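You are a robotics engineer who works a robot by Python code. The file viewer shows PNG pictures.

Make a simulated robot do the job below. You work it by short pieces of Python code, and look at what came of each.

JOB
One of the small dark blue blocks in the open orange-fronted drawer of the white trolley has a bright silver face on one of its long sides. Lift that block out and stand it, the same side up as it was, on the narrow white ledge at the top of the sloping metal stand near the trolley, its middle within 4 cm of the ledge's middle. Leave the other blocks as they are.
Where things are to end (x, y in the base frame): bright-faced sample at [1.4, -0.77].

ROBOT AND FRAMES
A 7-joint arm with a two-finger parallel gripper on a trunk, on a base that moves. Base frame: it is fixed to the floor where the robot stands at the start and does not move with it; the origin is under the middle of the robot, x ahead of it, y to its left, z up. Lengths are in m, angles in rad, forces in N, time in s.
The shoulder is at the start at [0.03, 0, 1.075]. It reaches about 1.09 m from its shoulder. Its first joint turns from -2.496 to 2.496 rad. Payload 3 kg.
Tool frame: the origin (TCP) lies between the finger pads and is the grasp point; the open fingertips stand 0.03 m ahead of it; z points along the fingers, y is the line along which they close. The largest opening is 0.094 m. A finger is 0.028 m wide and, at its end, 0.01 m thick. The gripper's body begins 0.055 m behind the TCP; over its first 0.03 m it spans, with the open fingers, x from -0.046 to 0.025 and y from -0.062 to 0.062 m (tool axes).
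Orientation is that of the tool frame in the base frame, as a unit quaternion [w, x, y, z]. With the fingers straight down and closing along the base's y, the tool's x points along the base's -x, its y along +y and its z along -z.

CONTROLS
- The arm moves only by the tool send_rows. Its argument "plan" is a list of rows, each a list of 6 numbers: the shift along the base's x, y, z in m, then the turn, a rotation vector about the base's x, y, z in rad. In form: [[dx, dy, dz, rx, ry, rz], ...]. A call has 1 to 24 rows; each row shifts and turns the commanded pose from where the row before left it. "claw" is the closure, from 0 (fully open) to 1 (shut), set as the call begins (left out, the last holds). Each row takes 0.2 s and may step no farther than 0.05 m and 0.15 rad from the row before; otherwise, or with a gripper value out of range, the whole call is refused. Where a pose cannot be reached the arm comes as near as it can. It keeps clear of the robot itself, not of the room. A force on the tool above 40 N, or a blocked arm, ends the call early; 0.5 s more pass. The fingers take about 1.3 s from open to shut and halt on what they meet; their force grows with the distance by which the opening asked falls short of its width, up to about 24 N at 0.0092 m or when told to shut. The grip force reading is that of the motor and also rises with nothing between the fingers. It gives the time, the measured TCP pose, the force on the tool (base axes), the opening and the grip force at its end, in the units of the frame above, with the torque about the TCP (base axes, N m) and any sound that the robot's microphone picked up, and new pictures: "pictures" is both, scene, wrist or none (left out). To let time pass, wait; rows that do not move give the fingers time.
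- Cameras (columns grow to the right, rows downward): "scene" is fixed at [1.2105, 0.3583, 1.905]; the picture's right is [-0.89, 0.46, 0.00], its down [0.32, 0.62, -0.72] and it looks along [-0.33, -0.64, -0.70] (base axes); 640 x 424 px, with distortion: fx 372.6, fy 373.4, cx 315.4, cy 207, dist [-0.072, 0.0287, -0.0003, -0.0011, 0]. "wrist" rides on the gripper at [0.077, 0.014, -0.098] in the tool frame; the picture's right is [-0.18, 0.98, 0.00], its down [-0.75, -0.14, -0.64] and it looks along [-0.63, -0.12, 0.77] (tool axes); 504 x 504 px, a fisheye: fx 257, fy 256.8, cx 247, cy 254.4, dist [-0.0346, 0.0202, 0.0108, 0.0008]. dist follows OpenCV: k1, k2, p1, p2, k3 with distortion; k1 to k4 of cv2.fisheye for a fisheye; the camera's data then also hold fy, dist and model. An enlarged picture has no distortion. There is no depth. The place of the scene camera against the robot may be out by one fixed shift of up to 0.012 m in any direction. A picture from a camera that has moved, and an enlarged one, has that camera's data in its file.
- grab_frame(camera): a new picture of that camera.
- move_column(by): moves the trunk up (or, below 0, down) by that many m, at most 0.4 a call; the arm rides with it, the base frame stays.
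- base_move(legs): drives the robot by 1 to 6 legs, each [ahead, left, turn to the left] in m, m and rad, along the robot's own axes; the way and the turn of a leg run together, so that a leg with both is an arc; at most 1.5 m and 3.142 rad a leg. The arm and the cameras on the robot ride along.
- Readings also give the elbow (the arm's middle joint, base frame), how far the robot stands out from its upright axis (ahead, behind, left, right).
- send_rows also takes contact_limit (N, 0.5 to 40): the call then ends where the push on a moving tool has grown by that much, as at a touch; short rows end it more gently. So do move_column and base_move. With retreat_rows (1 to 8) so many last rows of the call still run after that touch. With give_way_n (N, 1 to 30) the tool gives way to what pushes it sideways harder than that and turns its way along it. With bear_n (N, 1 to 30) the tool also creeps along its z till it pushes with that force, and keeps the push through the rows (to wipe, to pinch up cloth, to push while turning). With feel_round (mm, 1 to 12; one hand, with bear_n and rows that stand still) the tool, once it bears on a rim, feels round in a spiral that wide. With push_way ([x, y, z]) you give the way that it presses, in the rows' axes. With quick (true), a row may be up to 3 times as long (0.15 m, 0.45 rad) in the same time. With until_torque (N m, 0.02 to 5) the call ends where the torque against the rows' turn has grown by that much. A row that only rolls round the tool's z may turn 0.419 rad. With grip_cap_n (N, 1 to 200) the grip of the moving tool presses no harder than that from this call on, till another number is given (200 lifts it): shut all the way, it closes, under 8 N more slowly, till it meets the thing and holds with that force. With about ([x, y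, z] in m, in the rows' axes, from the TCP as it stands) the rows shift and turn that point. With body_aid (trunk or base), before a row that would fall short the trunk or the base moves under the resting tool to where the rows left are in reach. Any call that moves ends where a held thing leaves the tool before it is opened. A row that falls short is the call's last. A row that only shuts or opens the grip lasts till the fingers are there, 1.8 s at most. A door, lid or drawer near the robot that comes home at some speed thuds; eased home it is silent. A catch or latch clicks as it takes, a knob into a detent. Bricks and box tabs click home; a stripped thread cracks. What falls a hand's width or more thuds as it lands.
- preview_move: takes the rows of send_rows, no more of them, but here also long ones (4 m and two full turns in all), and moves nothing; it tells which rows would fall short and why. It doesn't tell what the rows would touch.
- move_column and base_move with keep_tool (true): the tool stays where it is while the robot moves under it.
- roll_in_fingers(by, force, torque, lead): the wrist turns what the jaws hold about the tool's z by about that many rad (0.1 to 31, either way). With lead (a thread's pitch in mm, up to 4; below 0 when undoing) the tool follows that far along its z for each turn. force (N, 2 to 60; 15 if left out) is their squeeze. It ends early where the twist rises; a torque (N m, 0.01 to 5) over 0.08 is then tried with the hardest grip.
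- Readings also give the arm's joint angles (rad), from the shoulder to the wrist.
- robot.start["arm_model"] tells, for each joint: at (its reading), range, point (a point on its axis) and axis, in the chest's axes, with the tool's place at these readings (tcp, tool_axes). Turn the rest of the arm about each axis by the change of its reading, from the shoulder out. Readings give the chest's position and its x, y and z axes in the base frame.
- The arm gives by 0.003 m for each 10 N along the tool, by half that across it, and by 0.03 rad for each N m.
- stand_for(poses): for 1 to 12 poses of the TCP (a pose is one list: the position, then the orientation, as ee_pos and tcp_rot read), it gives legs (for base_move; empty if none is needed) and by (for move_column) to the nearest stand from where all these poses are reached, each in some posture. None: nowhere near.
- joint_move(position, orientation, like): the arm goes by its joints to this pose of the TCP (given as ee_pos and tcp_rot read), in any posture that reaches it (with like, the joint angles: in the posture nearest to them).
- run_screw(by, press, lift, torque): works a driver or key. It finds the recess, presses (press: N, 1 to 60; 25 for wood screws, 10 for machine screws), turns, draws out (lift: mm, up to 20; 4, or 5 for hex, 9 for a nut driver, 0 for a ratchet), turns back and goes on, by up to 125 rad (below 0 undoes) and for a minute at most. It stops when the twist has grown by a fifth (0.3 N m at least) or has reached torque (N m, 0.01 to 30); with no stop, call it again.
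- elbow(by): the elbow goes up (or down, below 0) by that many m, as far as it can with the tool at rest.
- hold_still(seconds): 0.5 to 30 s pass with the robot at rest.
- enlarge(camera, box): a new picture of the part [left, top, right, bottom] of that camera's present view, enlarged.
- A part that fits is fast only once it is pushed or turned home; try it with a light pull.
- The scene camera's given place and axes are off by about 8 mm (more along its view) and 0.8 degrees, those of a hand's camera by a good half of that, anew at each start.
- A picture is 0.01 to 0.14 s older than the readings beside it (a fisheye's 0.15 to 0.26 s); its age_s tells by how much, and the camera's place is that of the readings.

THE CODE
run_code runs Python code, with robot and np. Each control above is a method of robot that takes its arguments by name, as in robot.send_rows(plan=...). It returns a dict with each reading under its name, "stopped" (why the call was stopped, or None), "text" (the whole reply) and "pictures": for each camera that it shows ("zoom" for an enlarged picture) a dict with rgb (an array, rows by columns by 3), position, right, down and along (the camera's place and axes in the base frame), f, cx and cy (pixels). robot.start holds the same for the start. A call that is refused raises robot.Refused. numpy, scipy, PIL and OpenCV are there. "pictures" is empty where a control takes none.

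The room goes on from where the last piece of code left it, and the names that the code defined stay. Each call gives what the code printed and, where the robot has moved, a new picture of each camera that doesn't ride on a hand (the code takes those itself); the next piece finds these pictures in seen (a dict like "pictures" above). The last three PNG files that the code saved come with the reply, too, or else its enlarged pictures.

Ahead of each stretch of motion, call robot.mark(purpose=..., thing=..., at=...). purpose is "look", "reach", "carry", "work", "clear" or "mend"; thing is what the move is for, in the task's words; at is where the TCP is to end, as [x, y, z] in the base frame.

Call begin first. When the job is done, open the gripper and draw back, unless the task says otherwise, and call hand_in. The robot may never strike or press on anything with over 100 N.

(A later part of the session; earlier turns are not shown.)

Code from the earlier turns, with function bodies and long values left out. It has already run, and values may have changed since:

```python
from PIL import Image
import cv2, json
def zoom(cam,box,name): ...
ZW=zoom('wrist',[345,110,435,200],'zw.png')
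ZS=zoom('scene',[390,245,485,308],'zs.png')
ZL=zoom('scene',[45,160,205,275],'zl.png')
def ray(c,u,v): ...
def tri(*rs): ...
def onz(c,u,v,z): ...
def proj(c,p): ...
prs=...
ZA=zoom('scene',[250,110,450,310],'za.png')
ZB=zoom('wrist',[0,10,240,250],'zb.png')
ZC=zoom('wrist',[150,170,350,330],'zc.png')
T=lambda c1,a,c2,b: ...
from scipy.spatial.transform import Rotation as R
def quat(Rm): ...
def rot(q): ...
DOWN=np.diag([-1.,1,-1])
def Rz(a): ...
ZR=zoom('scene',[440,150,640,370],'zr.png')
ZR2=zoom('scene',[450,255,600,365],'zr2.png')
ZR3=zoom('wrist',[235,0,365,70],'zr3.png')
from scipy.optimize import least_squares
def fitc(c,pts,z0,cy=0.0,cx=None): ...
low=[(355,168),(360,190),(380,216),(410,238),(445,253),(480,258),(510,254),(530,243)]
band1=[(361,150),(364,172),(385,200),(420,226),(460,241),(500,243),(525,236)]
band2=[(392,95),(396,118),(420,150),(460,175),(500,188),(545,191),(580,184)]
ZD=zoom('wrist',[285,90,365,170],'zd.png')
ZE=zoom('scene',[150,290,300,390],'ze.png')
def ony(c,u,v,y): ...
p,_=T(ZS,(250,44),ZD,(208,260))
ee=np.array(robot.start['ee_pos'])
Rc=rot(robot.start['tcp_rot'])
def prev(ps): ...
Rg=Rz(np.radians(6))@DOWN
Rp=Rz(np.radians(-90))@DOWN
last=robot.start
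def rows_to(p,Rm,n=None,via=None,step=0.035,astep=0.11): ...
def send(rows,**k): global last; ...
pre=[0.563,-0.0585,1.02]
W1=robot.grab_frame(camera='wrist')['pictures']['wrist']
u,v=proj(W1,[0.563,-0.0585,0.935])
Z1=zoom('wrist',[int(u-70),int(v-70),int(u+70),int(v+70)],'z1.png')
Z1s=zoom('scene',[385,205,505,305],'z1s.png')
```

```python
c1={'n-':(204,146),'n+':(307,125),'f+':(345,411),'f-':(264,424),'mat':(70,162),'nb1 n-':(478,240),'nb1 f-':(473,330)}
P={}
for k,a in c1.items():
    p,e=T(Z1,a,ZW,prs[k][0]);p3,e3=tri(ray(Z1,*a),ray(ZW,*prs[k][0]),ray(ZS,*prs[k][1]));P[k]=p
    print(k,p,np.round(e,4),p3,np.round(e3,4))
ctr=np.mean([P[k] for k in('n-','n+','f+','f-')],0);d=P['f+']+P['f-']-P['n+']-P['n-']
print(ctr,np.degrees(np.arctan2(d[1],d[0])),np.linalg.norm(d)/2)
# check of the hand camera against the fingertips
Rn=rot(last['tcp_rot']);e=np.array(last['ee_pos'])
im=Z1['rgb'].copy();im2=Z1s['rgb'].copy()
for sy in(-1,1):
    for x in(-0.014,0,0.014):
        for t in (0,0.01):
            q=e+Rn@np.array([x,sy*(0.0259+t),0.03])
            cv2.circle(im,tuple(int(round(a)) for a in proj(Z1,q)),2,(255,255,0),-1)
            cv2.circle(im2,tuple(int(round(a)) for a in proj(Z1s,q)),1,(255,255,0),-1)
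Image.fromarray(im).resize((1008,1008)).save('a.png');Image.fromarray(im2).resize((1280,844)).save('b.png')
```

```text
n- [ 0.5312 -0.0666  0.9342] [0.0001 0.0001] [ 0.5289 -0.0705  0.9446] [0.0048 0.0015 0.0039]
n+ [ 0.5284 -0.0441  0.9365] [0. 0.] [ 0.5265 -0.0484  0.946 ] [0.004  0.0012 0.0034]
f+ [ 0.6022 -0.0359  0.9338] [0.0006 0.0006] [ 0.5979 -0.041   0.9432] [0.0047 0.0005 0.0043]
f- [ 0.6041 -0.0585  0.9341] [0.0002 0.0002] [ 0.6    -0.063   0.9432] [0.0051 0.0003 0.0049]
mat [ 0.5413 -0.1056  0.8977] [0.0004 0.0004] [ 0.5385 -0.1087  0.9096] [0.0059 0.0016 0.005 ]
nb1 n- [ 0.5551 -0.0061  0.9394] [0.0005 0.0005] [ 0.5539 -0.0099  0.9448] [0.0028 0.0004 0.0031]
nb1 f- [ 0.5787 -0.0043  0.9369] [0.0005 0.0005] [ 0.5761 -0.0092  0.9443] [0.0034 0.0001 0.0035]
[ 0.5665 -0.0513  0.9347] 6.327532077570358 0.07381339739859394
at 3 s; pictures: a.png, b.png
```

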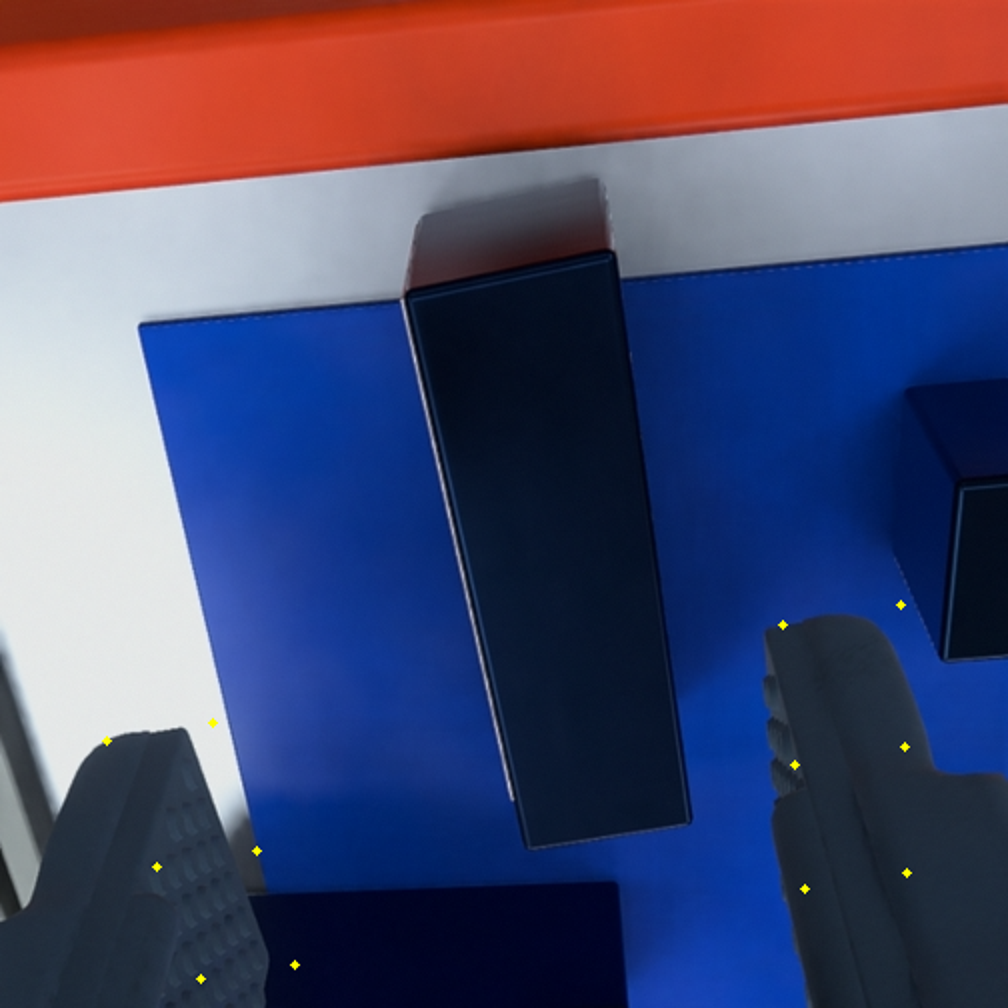

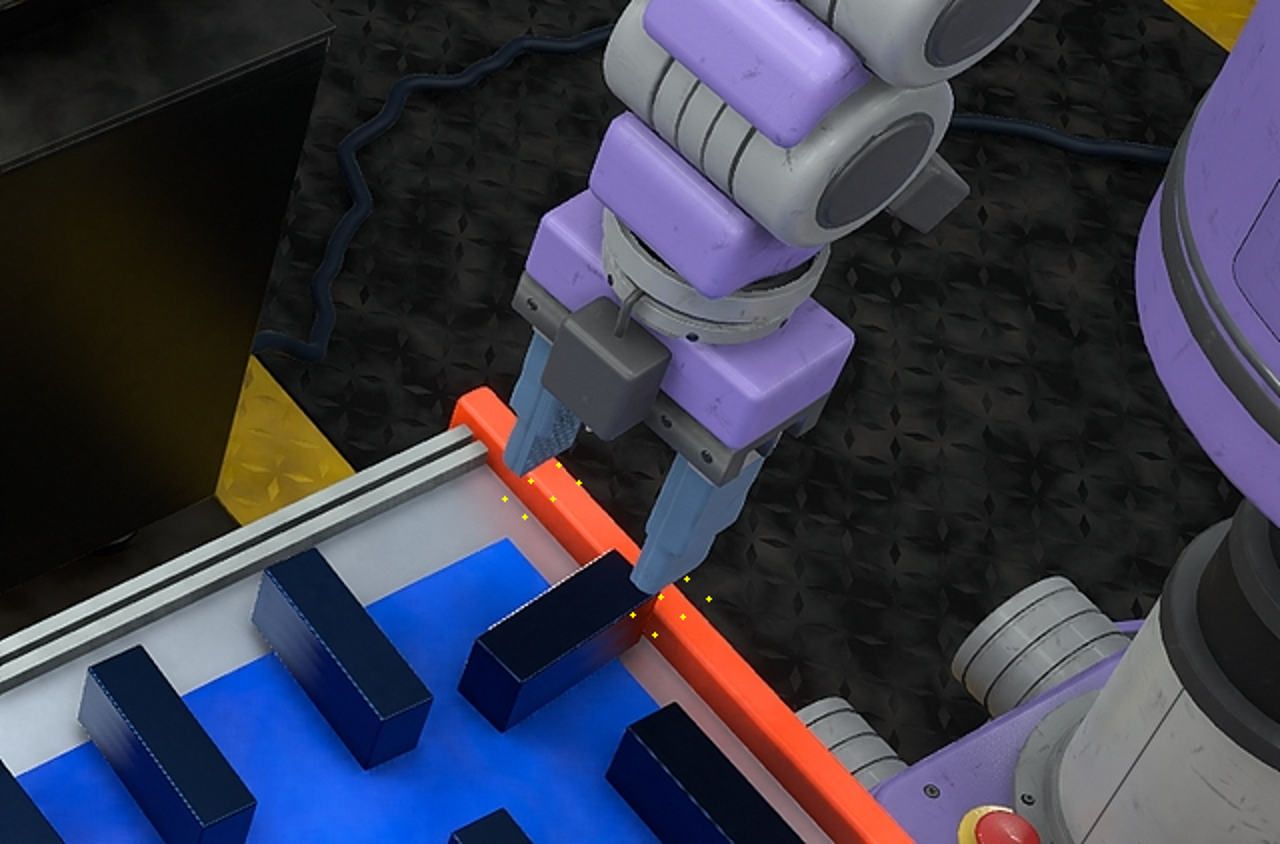

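```python
Z1b=zoom('wrist',[0,110,130,270],'z1b.png')
Z1c=zoom('wrist',[100,235,170,305],'z1c.png')
Z1d=zoom('wrist',[20,370,90,440],'z1d.png')
```

```text
z1b.png (504, 504, 3) {'position': array([ 0.4855, -0.0508,  1.1177]), 'right': array([ 0.0768,  0.9971, -0.0053]), 'down': array([ 0.7629, -0.0553,  0.6441]), 'along': array([ 0.642 , -0.0535, -0.7649]), 'f': 414.1, 'cx': 708.2, 'cy': 440.1, 'age_s': 0.232}
z1c.png (504, 504, 3) {'position': array([ 0.4855, -0.0508,  1.1177]), 'right': array([ 0.0768,  0.9971, -0.0053]), 'down': array([ 0.7629, -0.0553,  0.6441]), 'along': array([ 0.642 , -0.0535, -0.7649]), 'f': 1433.8, 'cx': 949.1, 'cy': 149.9, 'age_s': 0.232}
z1d.png (504, 504, 3) {'position': array([ 0.4855, -0.0508,  1.1177]), 'right': array([ 0.0768,  0.9971, -0.0053]), 'down': array([ 0.7629, -0.0553,  0.6441]), 'along': array([ 0.642 , -0.0535, -0.7649]), 'f': 320.5, 'cx': 687.2, 'cy': -183.6, 'age_s': 0.232}
at 3 s; pictures: z1b.png, z1c.png, z1d.png
```

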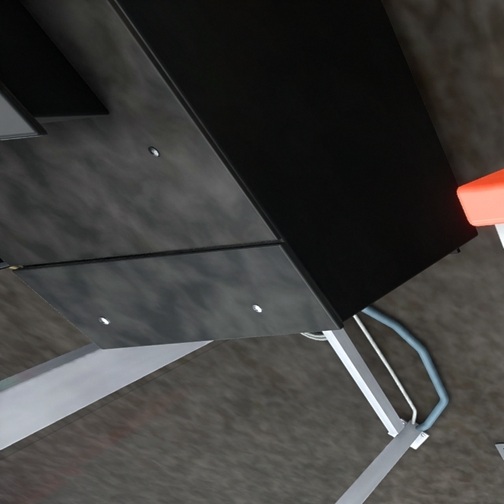

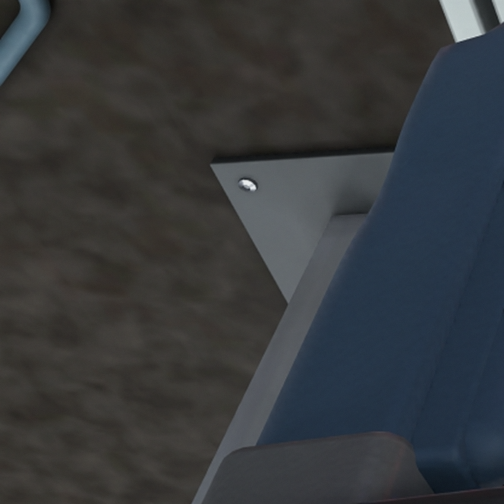

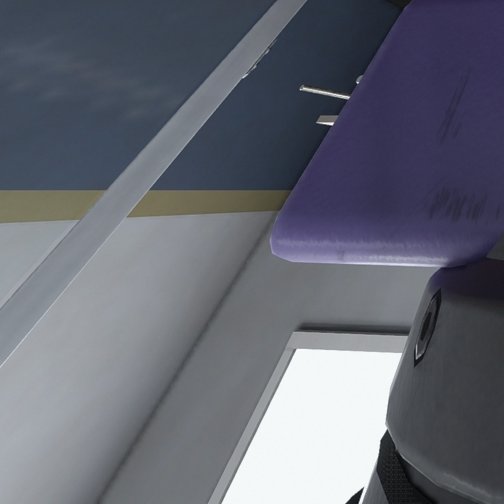

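```python
def corr(c,x):
    isS=abs(c['position'][2]-1.905)<1e-3
    p=x[:6] if isS else x[6:12]
    A=np.stack([c['right'],c['down'],c['along']],1)
    A2=A@R.from_rotvec(p[3:]).as_matrix()
    d=dict(c);d['position']=np.array(c['position'])+A@p[:3];d['right'],d['down'],d['along']=A2.T
    return d
obs={}
for k,(a,b) in prs.items(): obs[k]=[(ZW,a),(ZS,b)]+([(Z1,c1[k])] if k in c1 else [])
obs['pedtop']=[(ZA,(245,289)),(ZB,(421,441)),(Z1b,(341,327))]
obs['pednear']=[(ZA,(442,208)),(ZB,(302,168))]
obs['screw']=[(ZA,(241,254)),(ZB,(390,434)),(Z1b,(257,308))]
obs['screw2']=[(ZA,(198,190)),(ZB,(327,445)),(Z1b,(104,320))]
obs['screw3']=[(ZA,(313,236)),(ZB,(366,371)),(Z1b,(154,152))]
obs['bolt1']=[(ZA,(345,187)),(ZB,(333,358))];obs['bolt2']=[(ZA,(435,153)),(ZB,(223,165))];obs['bolt3']=[(ZA,(292,68)),(ZB,(153,402))]
obs['platenear']=[(ZA,(452,166)),(ZB,(237,129))]
obs['footbolt']=[(ZE,(141,139)),(ZC,(101,258)),(Z1c,(247,185))]
obs['footcorner']=[(ZE,(160,114)),(ZC,(89,251)),(Z1c,(210,163))]
obs['rodtip']=[(ZL,(537,77)),(Z1d,(301,88))]
obs['drawer']=[(ZS,(250,44)),(ZD,(208,260)),(W1,(239/2,252/2))]
tip=lambda x,y: e+Rn@np.array([x,y,0.03])
fixed=[(Z1s,(521/2,477/2),tip(-0.013,-0.0259)),(Z1s,(504/2,461/2),tip(-0.013,-0.0349)),(Z1s,(631/2,578/2),tip(-0.013,0.0259)),(Z1s,(648/2,594/2),tip(-0.013,0.0349)),
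 (Z1,(186/2,729/2),tip(0.013,-0.0259)),(Z1,(765/2,630/2),tip(0.013,0.0259))]
def solve():
    keys=list(obs)
    x0=np.r_[np.zeros(12),np.concatenate([tri(*[ray(c,*a) for c,a in obs[k]])[0] for k in keys])]
    def f(x):
        r=list(x[:3]/0.009)+list(x[3:6]/0.009)+list(x[6:9]/0.003)+list(x[9:12]/0.005)
        for i,k in enumerate(keys):
            p=x[12+3*i:15+3*i]
            for c,a in obs[k]:
                o,d=ray(corr(c,x),*a);r+=list(np.cross(p-o,d)/(0.0005+0.001*np.linalg.norm(p-o)))
        for c,a,p in fixed:
            o,d=ray(corr(c,x),*a);r+=list(np.cross(p-o,d)/0.0012)
        return np.array(r)
    s=least_squares(f,x0);print('cost',s.cost,'cams',s.x[:12])
    return s.x[:12],{k:s.x[12+3*i:15+3*i] for i,k in enumerate(keys)}
X,PP=solve()
for k,v in PP.items(): print(k,v)
ctr=np.mean([PP[k] for k in('n-','n+','f+','f-')],0);d=PP['f+']+PP['f-']-PP['n+']-PP['n-']
print(ctr,np.degrees(np.arctan2(d[1],d[0])),np.linalg.norm(d)/2)
for z in (1.0,1.02,1.04):
    Q=[onz(corr(ZL,X),*p,z) for p in [(252,56),(299,43),(351,273),(296,291)]];print(z,np.mean(Q,0),Q)
```

```text
cost 47.547172421894885 cams [-0.006  -0.0035 -0.0117 -0.0136  0.002  -0.0021  0.0023  0.0001 -0.0017
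 -0.0022 -0.0036  0.0011]
n- [ 0.5315 -0.0649  0.9344]
n+ [ 0.5289 -0.0421  0.9356]
f+ [ 0.6029 -0.0344  0.9338]
f- [ 0.6049 -0.0571  0.9342]
f-bot [ 0.6055 -0.057   0.9006]
mat [ 0.5414 -0.1042  0.8987]
nb1 n- [ 0.5573 -0.0024  0.935 ]
nb1 f- [ 0.5805 -0.0015  0.9347]
nb1 f- bot [ 0.5809 -0.0016  0.9009]
nb2 n+ [ 0.6359 -0.0447  0.934 ]
nb2 f+ [ 0.6586 -0.046   0.935 ]
nb2 n- [ 0.6331 -0.1192  0.9343]
pedtop [ 0.7089 -0.6235  0.5416]
pednear [ 0.1355 -0.6313  0.5252]
screw [ 0.6677 -0.7162  0.5475]
screw2 [ 0.6661 -0.9538  0.5484]
screw3 [ 0.4839 -0.6944  0.5423]
bolt1 [ 0.4303 -0.6615  0.7048]
bolt2 [ 0.1719 -0.668   0.698 ]
bolt3 [ 0.429  -0.9191  0.8687]
platenear [ 0.1349 -0.6387  0.6637]
footbolt [ 1.4246 -0.8777 -0.0084]
footcorner [ 1.3923 -0.9036 -0.0083]
rodtip [ 1.174  -0.8051  1.0001]
drawer [ 0.5081 -0.1616  0.9115]
[ 0.5671 -0.0496  0.9345] 6.03507443526494 0.07410064138538643
1.0 [ 1.4102 -0.7983  1.    ] [array([ 1.4345, -0.9823,  1.    ]), array([ 1.3874, -0.9824,  1.    ]), array([ 1.386, -0.614,  1.   ]), array([ 1.4327, -0.6143,  1.    ])]
1.02 [ 1.406  -0.7729  1.02  ] [array([ 1.4298, -0.9529,  1.02  ]), array([ 1.3837, -0.9531,  1.02  ]), array([ 1.3823, -0.5927,  1.02  ]), array([ 1.428, -0.593,  1.02 ])]
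1.04 [ 1.4018 -0.7476  1.04  ] [array([ 1.4251, -0.9236,  1.04  ]), array([ 1.38  , -0.9238,  1.04  ]), array([ 1.3787, -0.5714,  1.04  ]), array([ 1.4233, -0.5717,  1.04  ])]
at 3 s; pictures: none, as the robot has not moved
```

```python
g=[0.567,-0.0497,0.939]
robot.mark(purpose='reach',thing='dark blue block with the bright silver face',at=g)
r=send(rows_to(g,Rg,n=6,via=[0.567,-0.0497,1.0]),claw=0.52)
ok=r['stopped'] is None and np.linalg.norm(np.array(r['ee_pos'])-g)<0.004 and np.linalg.norm(r['wrist_force'])<4
if ok:
    r=send([[0]*6],claw=1.0)
W2=robot.grab_frame(camera='wrist')['pictures']['wrist']
Image.fromarray(W2['rgb']).resize((1008,1008),Image.LANCZOS).save('w2.png')
Z2s=zoom('scene',[385,230,485,310],'z2s.png')
```

```text
time: 4.5
ee_pos: [0.566, -0.0493, 0.9388]
tcp_rot: [0.0, -0.052, 0.999, 0.001]
wrist_force: [-0.2, 0.3, -0.2]
moment: [0.01, 0.0, 0.04]
grip_width: 0.0447
grip_force: 0.1
joint angles: [0.0, 0.293, 0.122, 0.422, -0.286, 0.187, -0.056]
elbow: [0.4283, -0.0554, 1.3801]
joints allow a turn about the tool's z of: [3.316, -2.967]
trunk travel left (down, up): [-0.167, 0.223]
robot x, y, heading: [0.003, 0.001, -0.0]
stands out: [0.617, 0.265, 0.235, 0.235]
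chest position: [0.0253, -0.0008, 1.1627]
chest axes: [[0.9998, 0.0, -0.0216], [0.0, 1.0, -0.0002], [0.0216, 0.0002, 0.9998]]
time: 5.3
ee_pos: [0.5663, -0.0491, 0.9387]
tcp_rot: [-0.001, -0.052, 0.999, 0.0]
wrist_force: [-1.3, -0.6, 0.7]
mean force: [-0.12, 0.02, 0.02]
moment: [-0.03, -0.04, 0.01]
grip_width: 0.0282
grip_force: 24.2
joint angles: [-0.002, 0.293, 0.122, 0.421, -0.284, 0.188, -0.052]
elbow: [0.4312, -0.0557, 1.3778]
joints allow a turn about the tool's z of: [3.316, -2.967]
trunk travel left (down, up): [-0.167, 0.223]
robot x, y, heading: [0.003, 0.001, -0.0]
stands out: [0.617, 0.265, 0.235, 0.235]
chest position: [0.0252, -0.0008, 1.1627]
chest axes: [[0.9998, 0.0, -0.0215], [0.0, 1.0, -0.0001], [0.0215, 0.0001, 0.9998]]
z2s.png (422, 640, 3) {'position': array([1.2105, 0.3583, 1.905 ]), 'right': array([-0.887 ,  0.4617,  0.    ]), 'down': array([ 0.3216,  0.6178, -0.7176]), 'along': array([-0.3313, -0.6366, -0.6964]), 'f': 1921.6, 'cx': -306.7, 'cy': -118.7, 'age_s': 0.026}
at 5 s; pictures: scene, w2.png, z2s.png
```

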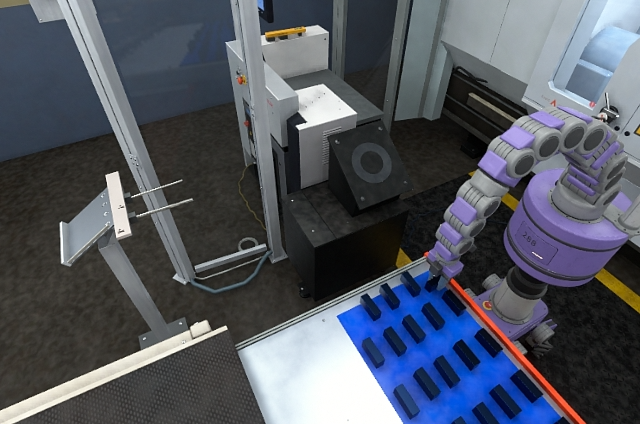

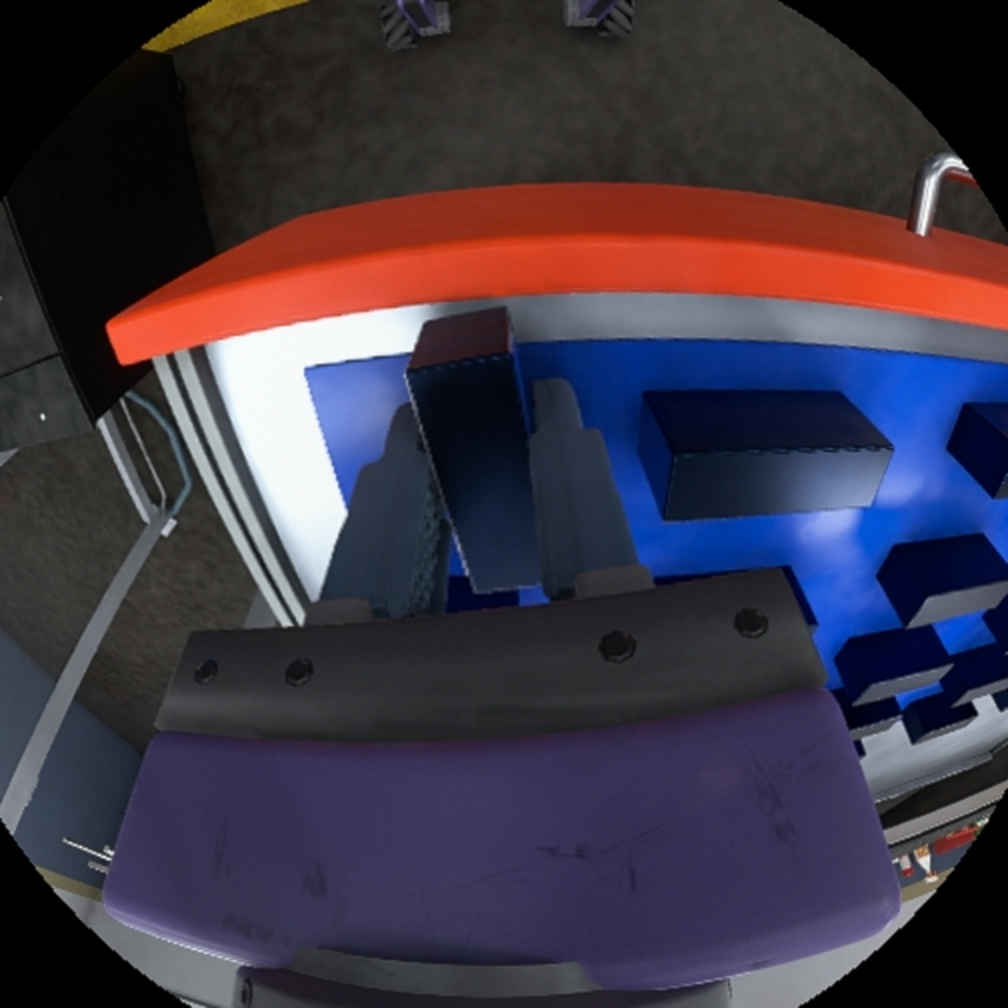

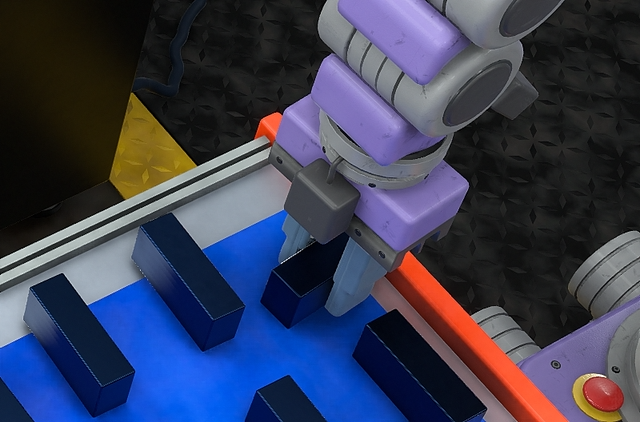

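```python
r=robot.grab_frame(camera='wrist');print(r['text'])
Z2=zoom('wrist',[160,140,330,310],'z2.png')
Z2s=zoom('scene',[410,255,470,300],'z2s.png')
```

```text
taken
z2.png (504, 504, 3) {'position': array([ 0.488 , -0.0434,  1.0359]), 'right': array([0.0812, 0.9967, 0.001 ]), 'down': array([ 0.7651, -0.0629,  0.641 ]), 'along': array([ 0.6389, -0.0513, -0.7676]), 'f': 675.1, 'cx': 258.3, 'cy': 344.2, 'age_s': 0.236}
z2s.png (422, 640, 3) {'position': array([1.2105, 0.3583, 1.905 ]), 'right': array([-0.887 ,  0.4617,  0.    ]), 'down': array([ 0.3216,  0.6178, -0.7176]), 'along': array([-0.3313, -0.6366, -0.6964]), 'f': 3409.7, 'cx': -835.8, 'cy': -441.5, 'age_s': 0.026}
at 5 s; pictures: z2.png, z2s.png
```

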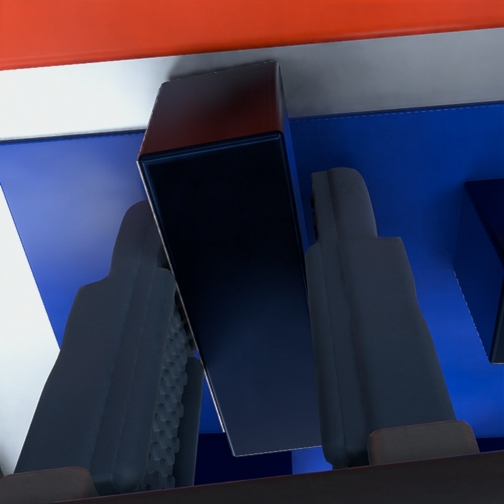

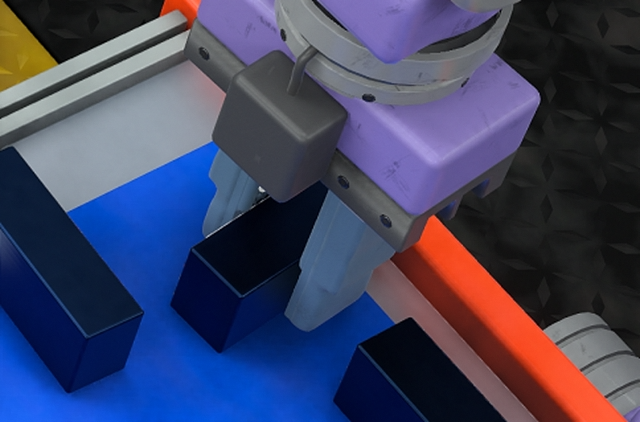

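```python
last=robot.hold_still(seconds=0.5);print(last['text'])
Z3=zoom('wrist',[185,140,305,310],'z3.png')
Z3s=zoom('scene',[415,262,460,296],'z3s.png')
def overlay(c,name,sc=2):
    im=cv2.resize(c['rgb'],None,fx=sc,fy=sc,interpolation=cv2.INTER_CUBIC)
    im=(255*(im/255.)**0.6).astype(np.uint8)
    cc=corr(c,X)
    for k in('n-','n+','f+','f-'):
        for z in (0.9345,0.9003):
            q=PP[k].copy();q[2]=z
            cv2.circle(im,tuple(int(round(sc*a)) for a in proj(cc,q)),3,(255,255,0),-1)
    Rn_=rot(last['tcp_rot']);e_=np.array(last['ee_pos'])
    for sy in(-1,1):
        for x in(-0.013,0.013):
            cv2.circle(im,tuple(int(round(sc*a)) for a in proj(cc,e_+Rn_@np.array([x,sy*last['grip_width']/2,0.03]))),3,(0,255,0),-1)
    Image.fromarray(im).save(name)
overlay(Z3,'a.png');overlay(Z3s,'b.png')
```

```text
time: 5.8
ee_pos: [0.5663, -0.0491, 0.9387]
tcp_rot: [-0.001, -0.051, 0.999, 0.0]
wrist_force: [0.6, 0.5, 0.3]
mean force: [-0.4, 0.04, 0.05]
moment: [0.02, -0.02, 0.01]
grip_width: 0.0281
grip_force: 23.7
joint angles: [-0.002, 0.293, 0.122, 0.421, -0.284, 0.188, -0.052]
elbow: [0.4312, -0.0557, 1.3778]
trunk travel left (down, up): [-0.167, 0.223]
robot x, y, heading: [0.003, 0.001, -0.0]
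stands out: [0.617, 0.265, 0.235, 0.235]
chest position: [0.0251, -0.0008, 1.1627]
chest axes: [[0.9998, 0.0, -0.0215], [0.0, 1.0, -0.0002], [0.0215, 0.0002, 0.9998]]
z3.png (504, 504, 3) {'position': array([ 0.488 , -0.0434,  1.0359]), 'right': array([0.0812, 0.9967, 0.0009]), 'down': array([ 0.7651, -0.0629,  0.641 ]), 'along': array([ 0.6389, -0.0514, -0.7676]), 'f': 702.7, 'cx': 258.0, 'cy': 345.6, 'age_s': 0.245}
z3s.png (422, 640, 3) {'position': array([1.2105, 0.3583, 1.905 ]), 'right': array([-0.887 ,  0.4617,  0.    ]), 'down': array([ 0.3216,  0.6178, -0.7176]), 'along': array([-0.3313, -0.6366, -0.6964]), 'f': 4512.3, 'cx': -1177.4, 'cy': -669.5, 'age_s': 0.035}
at 6 s; pictures: scene, z3s.png, a.png, b.png
```

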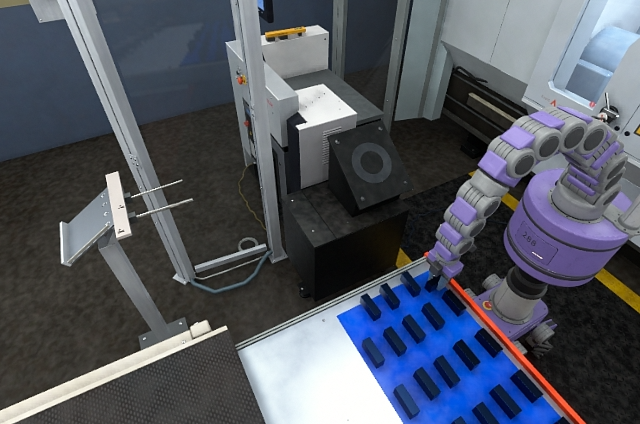

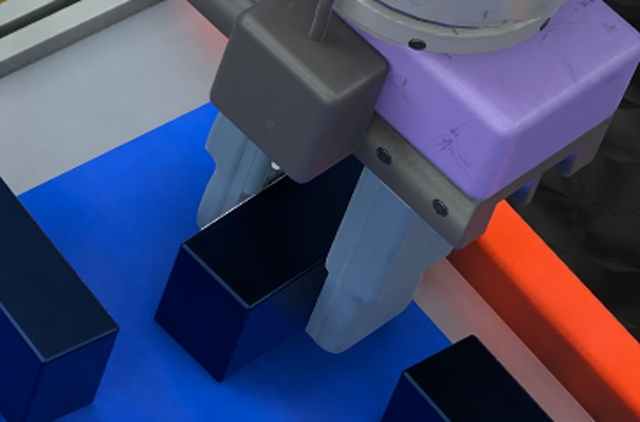

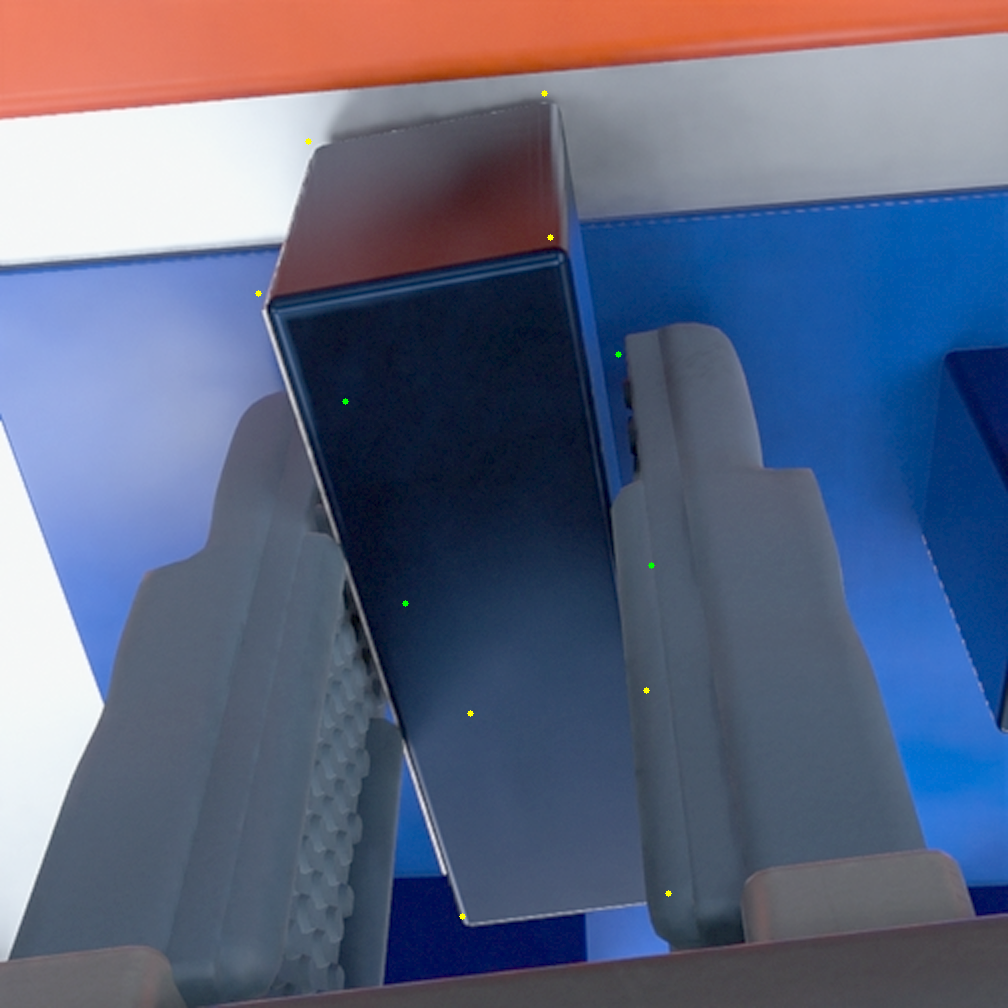

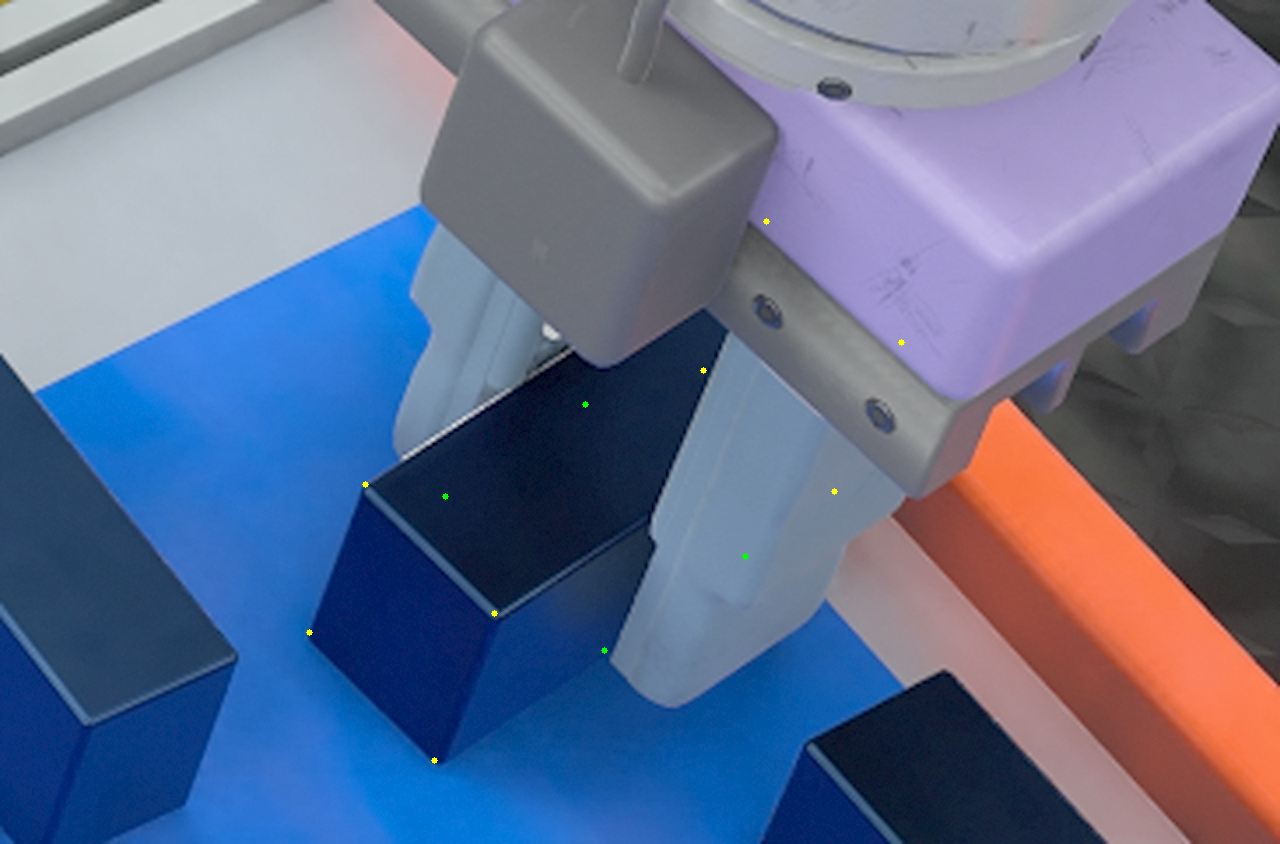

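```python
Gpose=(np.array(last['ee_pos']),rot(last['tcp_rot']))
up=[0.5675,-0.049,1.01]
robot.mark(purpose='carry',thing='dark blue block with the bright silver face',at=up)
r=send(rows_to(up,Gpose[1],n=5))
Z4=zoom('wrist',[185,140,305,310],'z4.png')
Z4s=zoom('scene',[385,215,505,305],'z4s.png')
Image.fromarray(np.hstack([Z3['rgb'],Z4['rgb']])).save('a.png')
```

```text
time: 7.4
ee_pos: [0.5694, -0.0484, 1.0107]
tcp_rot: [-0.001, -0.052, 0.999, 0.0]
wrist_force: [0.8, -0.2, -2.3]
moment: [0.02, 0.02, -0.01]
grip_width: 0.0281
grip_force: 24.7
joint angles: [-0.007, 0.244, 0.126, 0.415, -0.274, 0.244, -0.065]
elbow: [0.4037, -0.056, 1.4351]
joints allow a turn about the tool's z of: [3.316, -2.967]
trunk travel left (down, up): [-0.167, 0.223]
robot x, y, heading: [0.003, 0.001, -0.0]
stands out: [0.621, 0.265, 0.235, 0.235]
chest position: [0.0252, -0.0008, 1.1627]
chest axes: [[0.9998, 0.0, -0.0216], [0.0, 1.0, -0.0001], [0.0216, 0.0001, 0.9998]]
z4.png (504, 504, 3) {'position': array([ 0.4917, -0.0441,  1.1085]), 'right': array([ 0.0804,  0.9967, -0.0001]), 'down': array([ 0.766 , -0.0617,  0.6399]), 'along': array([ 0.6378, -0.0516, -0.7685]), 'f': 702.7, 'cx': 258.0, 'cy': 345.6, 'age_s': 0.231}
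z4s.png (422, 640, 3) {'position': array([1.2105, 0.3583, 1.905 ]), 'right': array([-0.887 ,  0.4617,  0.    ]), 'down': array([ 0.3216,  0.6178, -0.7176]), 'along': array([-0.3313, -0.6366, -0.6964]), 'f': 1708.1, 'cx': -285.1, 'cy': -36.7, 'age_s': 0.021}
at 7 s; pictures: scene, z4.png, z4s.png, a.png
```

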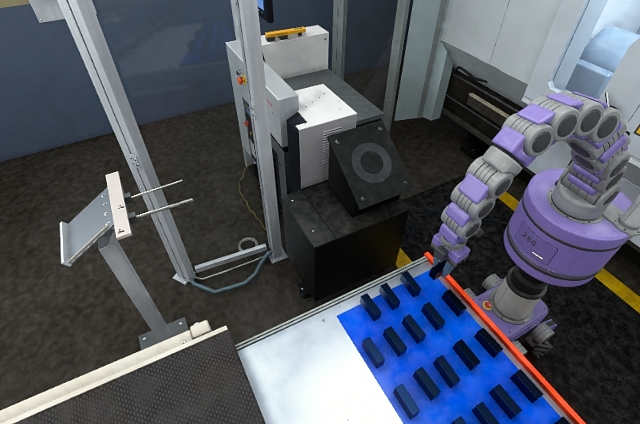

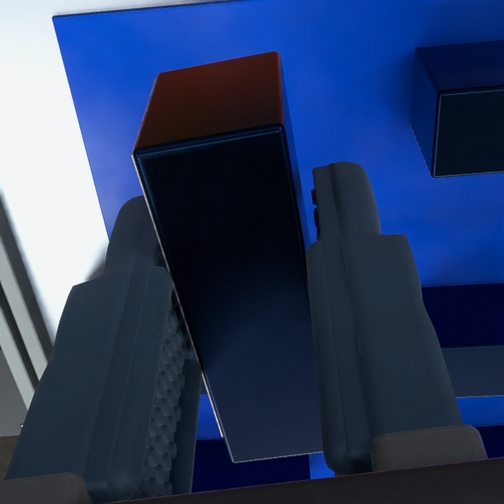

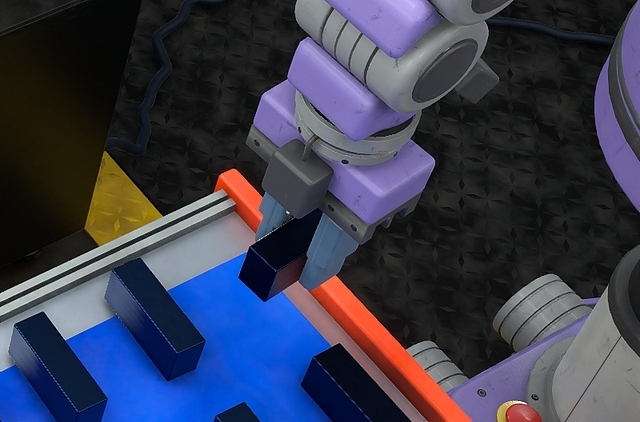

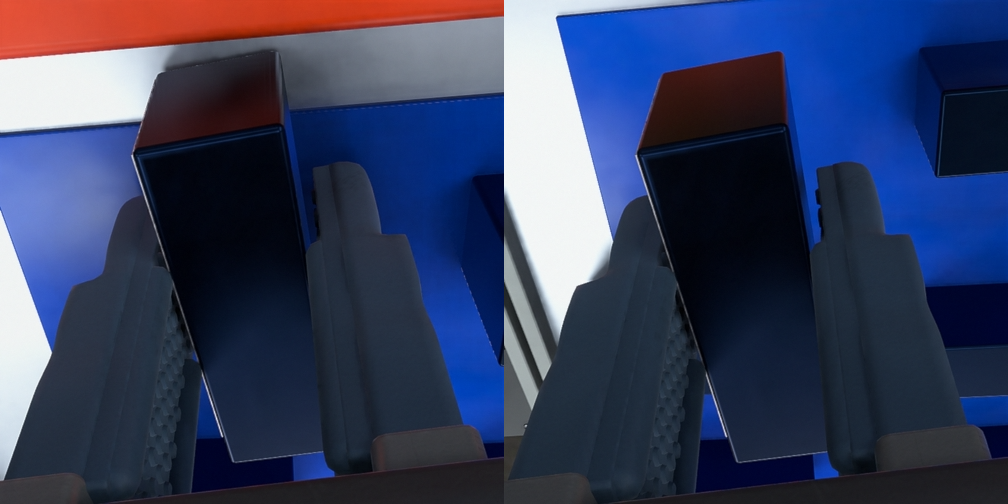

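```python
robot.mark(purpose='carry',thing='dark blue block with the bright silver face',at=[0.569,-0.048,1.18])
last=robot.move_column(by=0.17);print(last['text'])
if last['stopped'] is None and last['grip_width']>0.026 and last['stands out'][3]<0.25:
    robot.mark(purpose='carry',thing='dark blue block with the bright silver face',at=[0.85,-0.368,1.18])
    last=robot.base_move(legs=[[0.28,-0.32,0.0]]);print(last['text'])
W5=robot.grab_frame(camera='wrist')['pictures']['wrist']
Image.fromarray(W5['rgb']).resize((1008,1008),Image.LANCZOS).save('w5.png')
Z5s=zoom('scene',[280,110,540,330],'z5s.png')
```

```text
time: 10.1
ee_pos: [0.5693, -0.0498, 1.181]
tcp_rot: [-0.002, -0.052, 0.999, 0.0]
wrist_force: [0.2, 0.1, -1.8]
moment: [0.01, 0.02, 0.01]
grip_width: 0.0281
grip_force: 23.7
joint angles: [-0.021, 0.241, 0.145, 0.419, -0.321, 0.243, -0.038]
elbow: [0.4004, -0.0613, 1.6061]
trunk travel left (down, up): [-0.337, 0.053]
robot x, y, heading: [0.003, 0.001, -0.0]
stands out: [0.622, 0.265, 0.235, 0.235]
chest position: [0.0292, 0.0, 1.3322]
chest axes: [[0.9998, 0.0, -0.0216], [0.0, 1.0, -0.0001], [0.0216, 0.0001, 0.9998]]
time: 12.9
ee_pos: [0.8507, -0.3666, 1.1812]
tcp_rot: [-0.002, -0.049, 0.999, -0.001]
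wrist_force: [-0.4, -0.3, -1.8]
moment: [0.0, -0.01, 0.01]
grip_width: 0.0281
grip_force: 23.9
joint angles: [-0.035, 0.25, 0.148, 0.405, -0.314, 0.255, -0.047]
elbow: [0.69, -0.3725, 1.599]
trunk travel left (down, up): [-0.336, 0.054]
robot x, y, heading: [0.2838, -0.315, -0.003]
stands out: [0.623, 0.292, 0.259, 0.262]
chest position: [0.302, -0.3134, 1.3309]
chest axes: [[0.9999, -0.0073, -0.0146], [0.0073, 1.0, -0.0001], [0.0146, 0.0, 0.9999]]
z5s.png (422, 640, 3) {'position': array([1.2105, 0.3583, 1.905 ]), 'right': array([-0.887 ,  0.4617,  0.    ]), 'down': array([ 0.3216,  0.6178, -0.7176]), 'along': array([-0.3313, -0.6366, -0.6964]), 'f': 695.8, 'cx': 136.7, 'cy': 185.7, 'age_s': 0.034}
at 13 s; pictures: scene, w5.png, z5s.png
```

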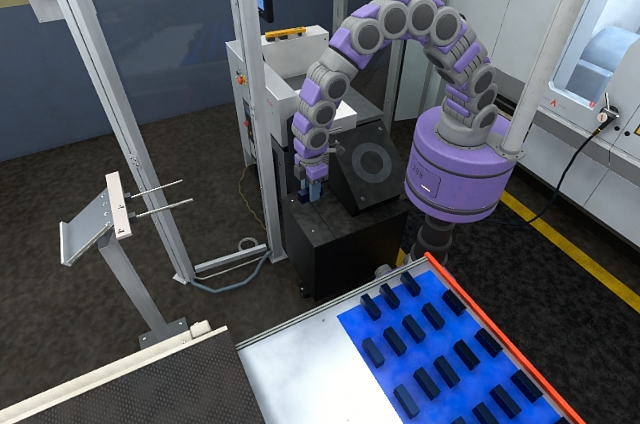

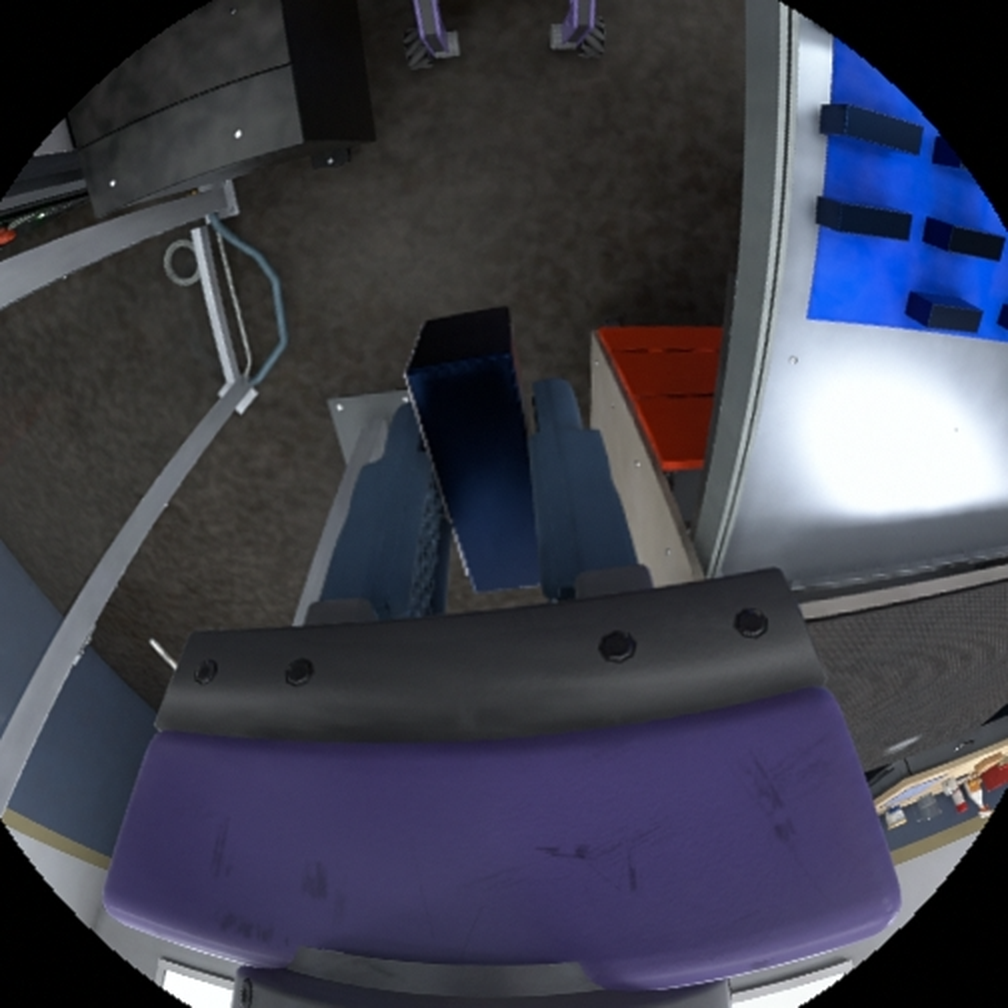

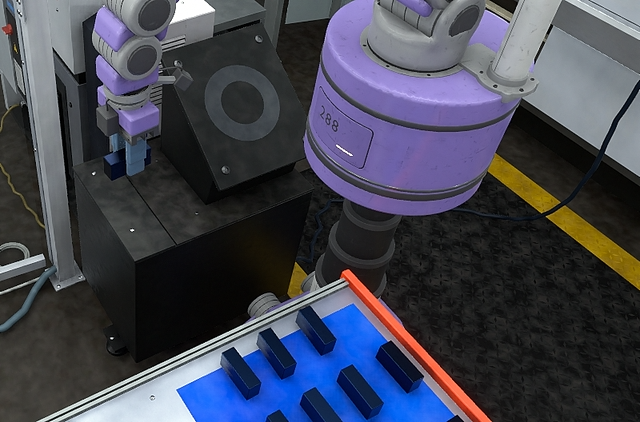

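```python
Z5a=zoom('wrist',[40,0,250,110],'z5a.png')
Z5b=zoom('wrist',[280,140,420,300],'z5b.png')
Z5c=zoom('wrist',[55,300,105,350],'z5c.png')
```

```text
z5a.png (504, 504, 3) {'position': array([ 0.7709, -0.3585,  1.2803]), 'right': array([ 0.0876,  0.9961, -0.0007]), 'down': array([ 0.7663, -0.0669,  0.639 ]), 'along': array([ 0.6365, -0.0565, -0.7692]), 'f': 233.0, 'cx': 499.6, 'cy': 499.6, 'age_s': 0.244}
z5b.png (504, 504, 3) {'position': array([ 0.7709, -0.3585,  1.2803]), 'right': array([ 0.0876,  0.9961, -0.0007]), 'down': array([ 0.7663, -0.0669,  0.639 ]), 'along': array([ 0.6365, -0.0565, -0.7692]), 'f': 627.5, 'cx': -67.2, 'cy': 367.9, 'age_s': 0.244}
z5c.png (504, 504, 3) {'position': array([ 0.7709, -0.3585,  1.2803]), 'right': array([ 0.0876,  0.9961, -0.0007]), 'down': array([ 0.7663, -0.0669,  0.639 ]), 'along': array([ 0.6365, -0.0565, -0.7692]), 'f': 1346.6, 'cx': 1353.8, 'cy': -221.9, 'age_s': 0.244}
at 13 s; pictures: z5a.png, z5b.png, z5c.png
```

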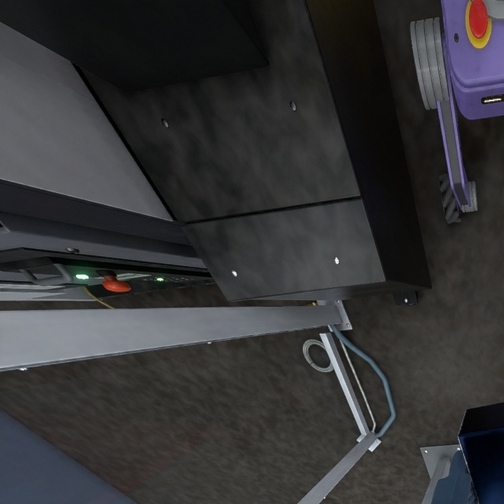

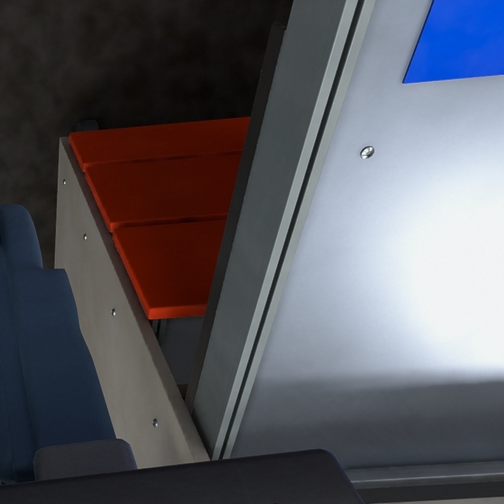

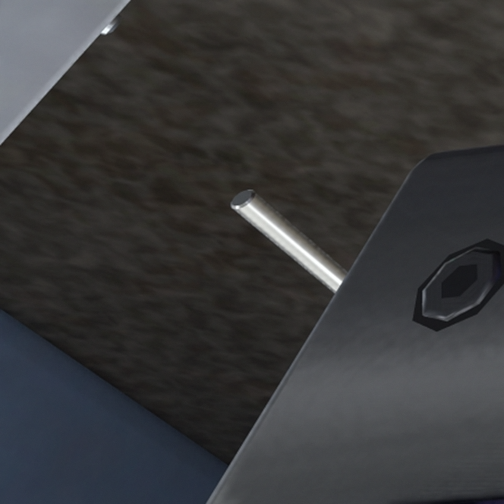

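```python
obs['pedtop'].append((Z5a,(385,282)));obs['screw'].append((Z5a,(337,260)));obs['screw2'].append((Z5a,(234,273)));obs['screw3'].append((Z5a,(293,104)))
obs['pedbot']=[(ZA,(246,401)),(ZB,(448,397)),(Z5a,(430,287))]
obs['rodtip'].append((Z5c,(243,199)))
obs['trol1']=[(ZC,(343,185)),(Z5b,(60,138))]
obs['trol2']=[(ZC,(373,289)),(Z5b,(112,231))]
X,PP=solve()
for k in ('pedtop','pedbot','pednear','rodtip','trol1','trol2','drawer','f-','f-bot'):print(k,PP[k])
print('wheel',onz(corr(Z5a,X),440,180,0.05),onz(corr(Z5a,X),447,220,0.05))
print('drawer side',onz(corr(Z5b,X),212,458,0.91),onz(corr(Z5b,X),351,0,0.91),onz(corr(Z5b,X),184,400,0.8),onz(corr(Z5b,X),272,28,0.8))
print('caster',onz(corr(Z5b,X),87,120,0.04))
for z in (1.01,1.02,1.03):
    Q=[onz(corr(ZL,X),*p,z) for p in [(252,56),(299,43),(351,273),(296,291)]];print(z,np.mean(Q,0))
ee=np.array(last['ee_pos']);Rc=rot(last['tcp_rot'])
for adv in (0.5,0.52,0.55):
    print(adv,prev([([1.406-adv,-0.773,1.12],Rp),([1.406-adv,-0.773,1.05],Rp),([1.406-adv,-0.773,1.17],Rp)]))
```

```text
cost 83.48696787986643 cams [-0.0067  0.0006 -0.0073 -0.0109  0.0038 -0.0033  0.0019 -0.0005 -0.0018
 -0.0051 -0.0013 -0.0005]
pedtop [ 0.7085 -0.6179  0.5485]
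pedbot [ 0.6973 -0.6204  0.0685]
pednear [ 0.143  -0.625   0.5382]
rodtip [ 1.1709 -0.8019  1.0016]
trol1 [ 1.1989 -0.1676  0.143 ]
trol2 [ 1.1873 -0.1572  0.5194]
drawer [ 0.5083 -0.1615  0.9118]
f- [ 0.6046 -0.0569  0.9347]
f-bot [ 0.6053 -0.0569  0.9014]
wheel [ 0.4489 -0.5226  0.05  ] [ 0.533  -0.5196  0.05  ]
drawer side [ 1.2039 -0.1497  0.91  ] [ 0.8512 -0.1473  0.91  ] [ 1.2382 -0.1352  0.8   ] [ 0.888  -0.1337  0.8   ]
caster [ 1.208  -0.0976  0.04  ]
1.01 [ 1.4041 -0.7812  1.01  ]
1.02 [ 1.4021 -0.7685  1.02  ]
1.03 [ 1.4    -0.7558  1.03  ]
0.5 would fall short: row 1, 2, 3 (row 1: the arm can't take that pose from this posture; short by 0.023 m and 0.087 rad; no clear posture reaches the last pose from here; it does with the base 0.1 m ahead and 0.0 to the left; it does with the tool turned by [0.0, -0.262, 0.0] rad about the base axes; with body_aid the robot looks for a place from which the rows are in reach)
0.52 would fall short: row 2 (row 2: the arm can't take that pose from this posture; short by 0.058 m and 0.0 rad; the last pose is in reach with the trunk moved by 0.05 m; with body_aid the robot looks for a place from which the rows are in reach)
0.55 every row is in reach
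at 13 s; pictures: scene
```

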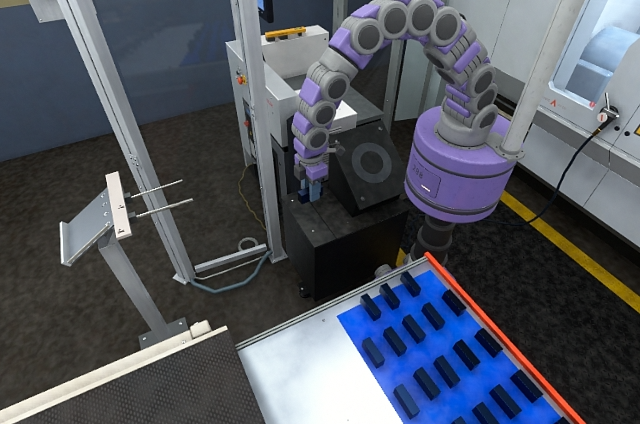

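```python
robot.mark(purpose='carry',thing='dark blue block with the bright silver face',at=[1.426,-0.376,1.18])
last=robot.base_move(legs=[[0.575,-0.008,0.0]]);print(last['text'])
W6=robot.grab_frame(camera='wrist')['pictures']['wrist']
Image.fromarray(W6['rgb']).resize((1008,1008),Image.LANCZOS).save('w6.png')
ee=np.array(last['ee_pos']);Rc=rot(last['tcp_rot'])
print(prev([([1.403,-0.77,1.12],Rp),([1.403,-0.77,1.05],Rp),([1.403,-0.77,1.17],Rp)]))
print(proj(W6,[1.402,-0.77,1.02]))
```

```text
time: 16.2
ee_pos: [1.4234, -0.3834, 1.1799]
tcp_rot: [-0.001, -0.048, 0.999, 0.001]
wrist_force: [-0.4, -0.6, -1.7]
moment: [0.03, -0.01, 0.01]
grip_width: 0.0281
grip_force: 24.2
joint angles: [-0.052, 0.265, 0.159, 0.386, -0.307, 0.269, -0.066]
elbow: [1.2726, -0.3891, 1.5912]
trunk travel left (down, up): [-0.336, 0.054]
robot x, y, heading: [0.8586, -0.3256, -0.009]
stands out: [0.62, 0.284, 0.261, 0.262]
chest position: [0.86, -0.3267, 1.3288]
chest axes: [[1.0, -0.0097, -0.0024], [0.0097, 1.0, 0.0], [0.0024, -0.0001, 1.0]]
every row is in reach
[ -0.901  192.8361]
at 16 s; pictures: scene, w6.png
```

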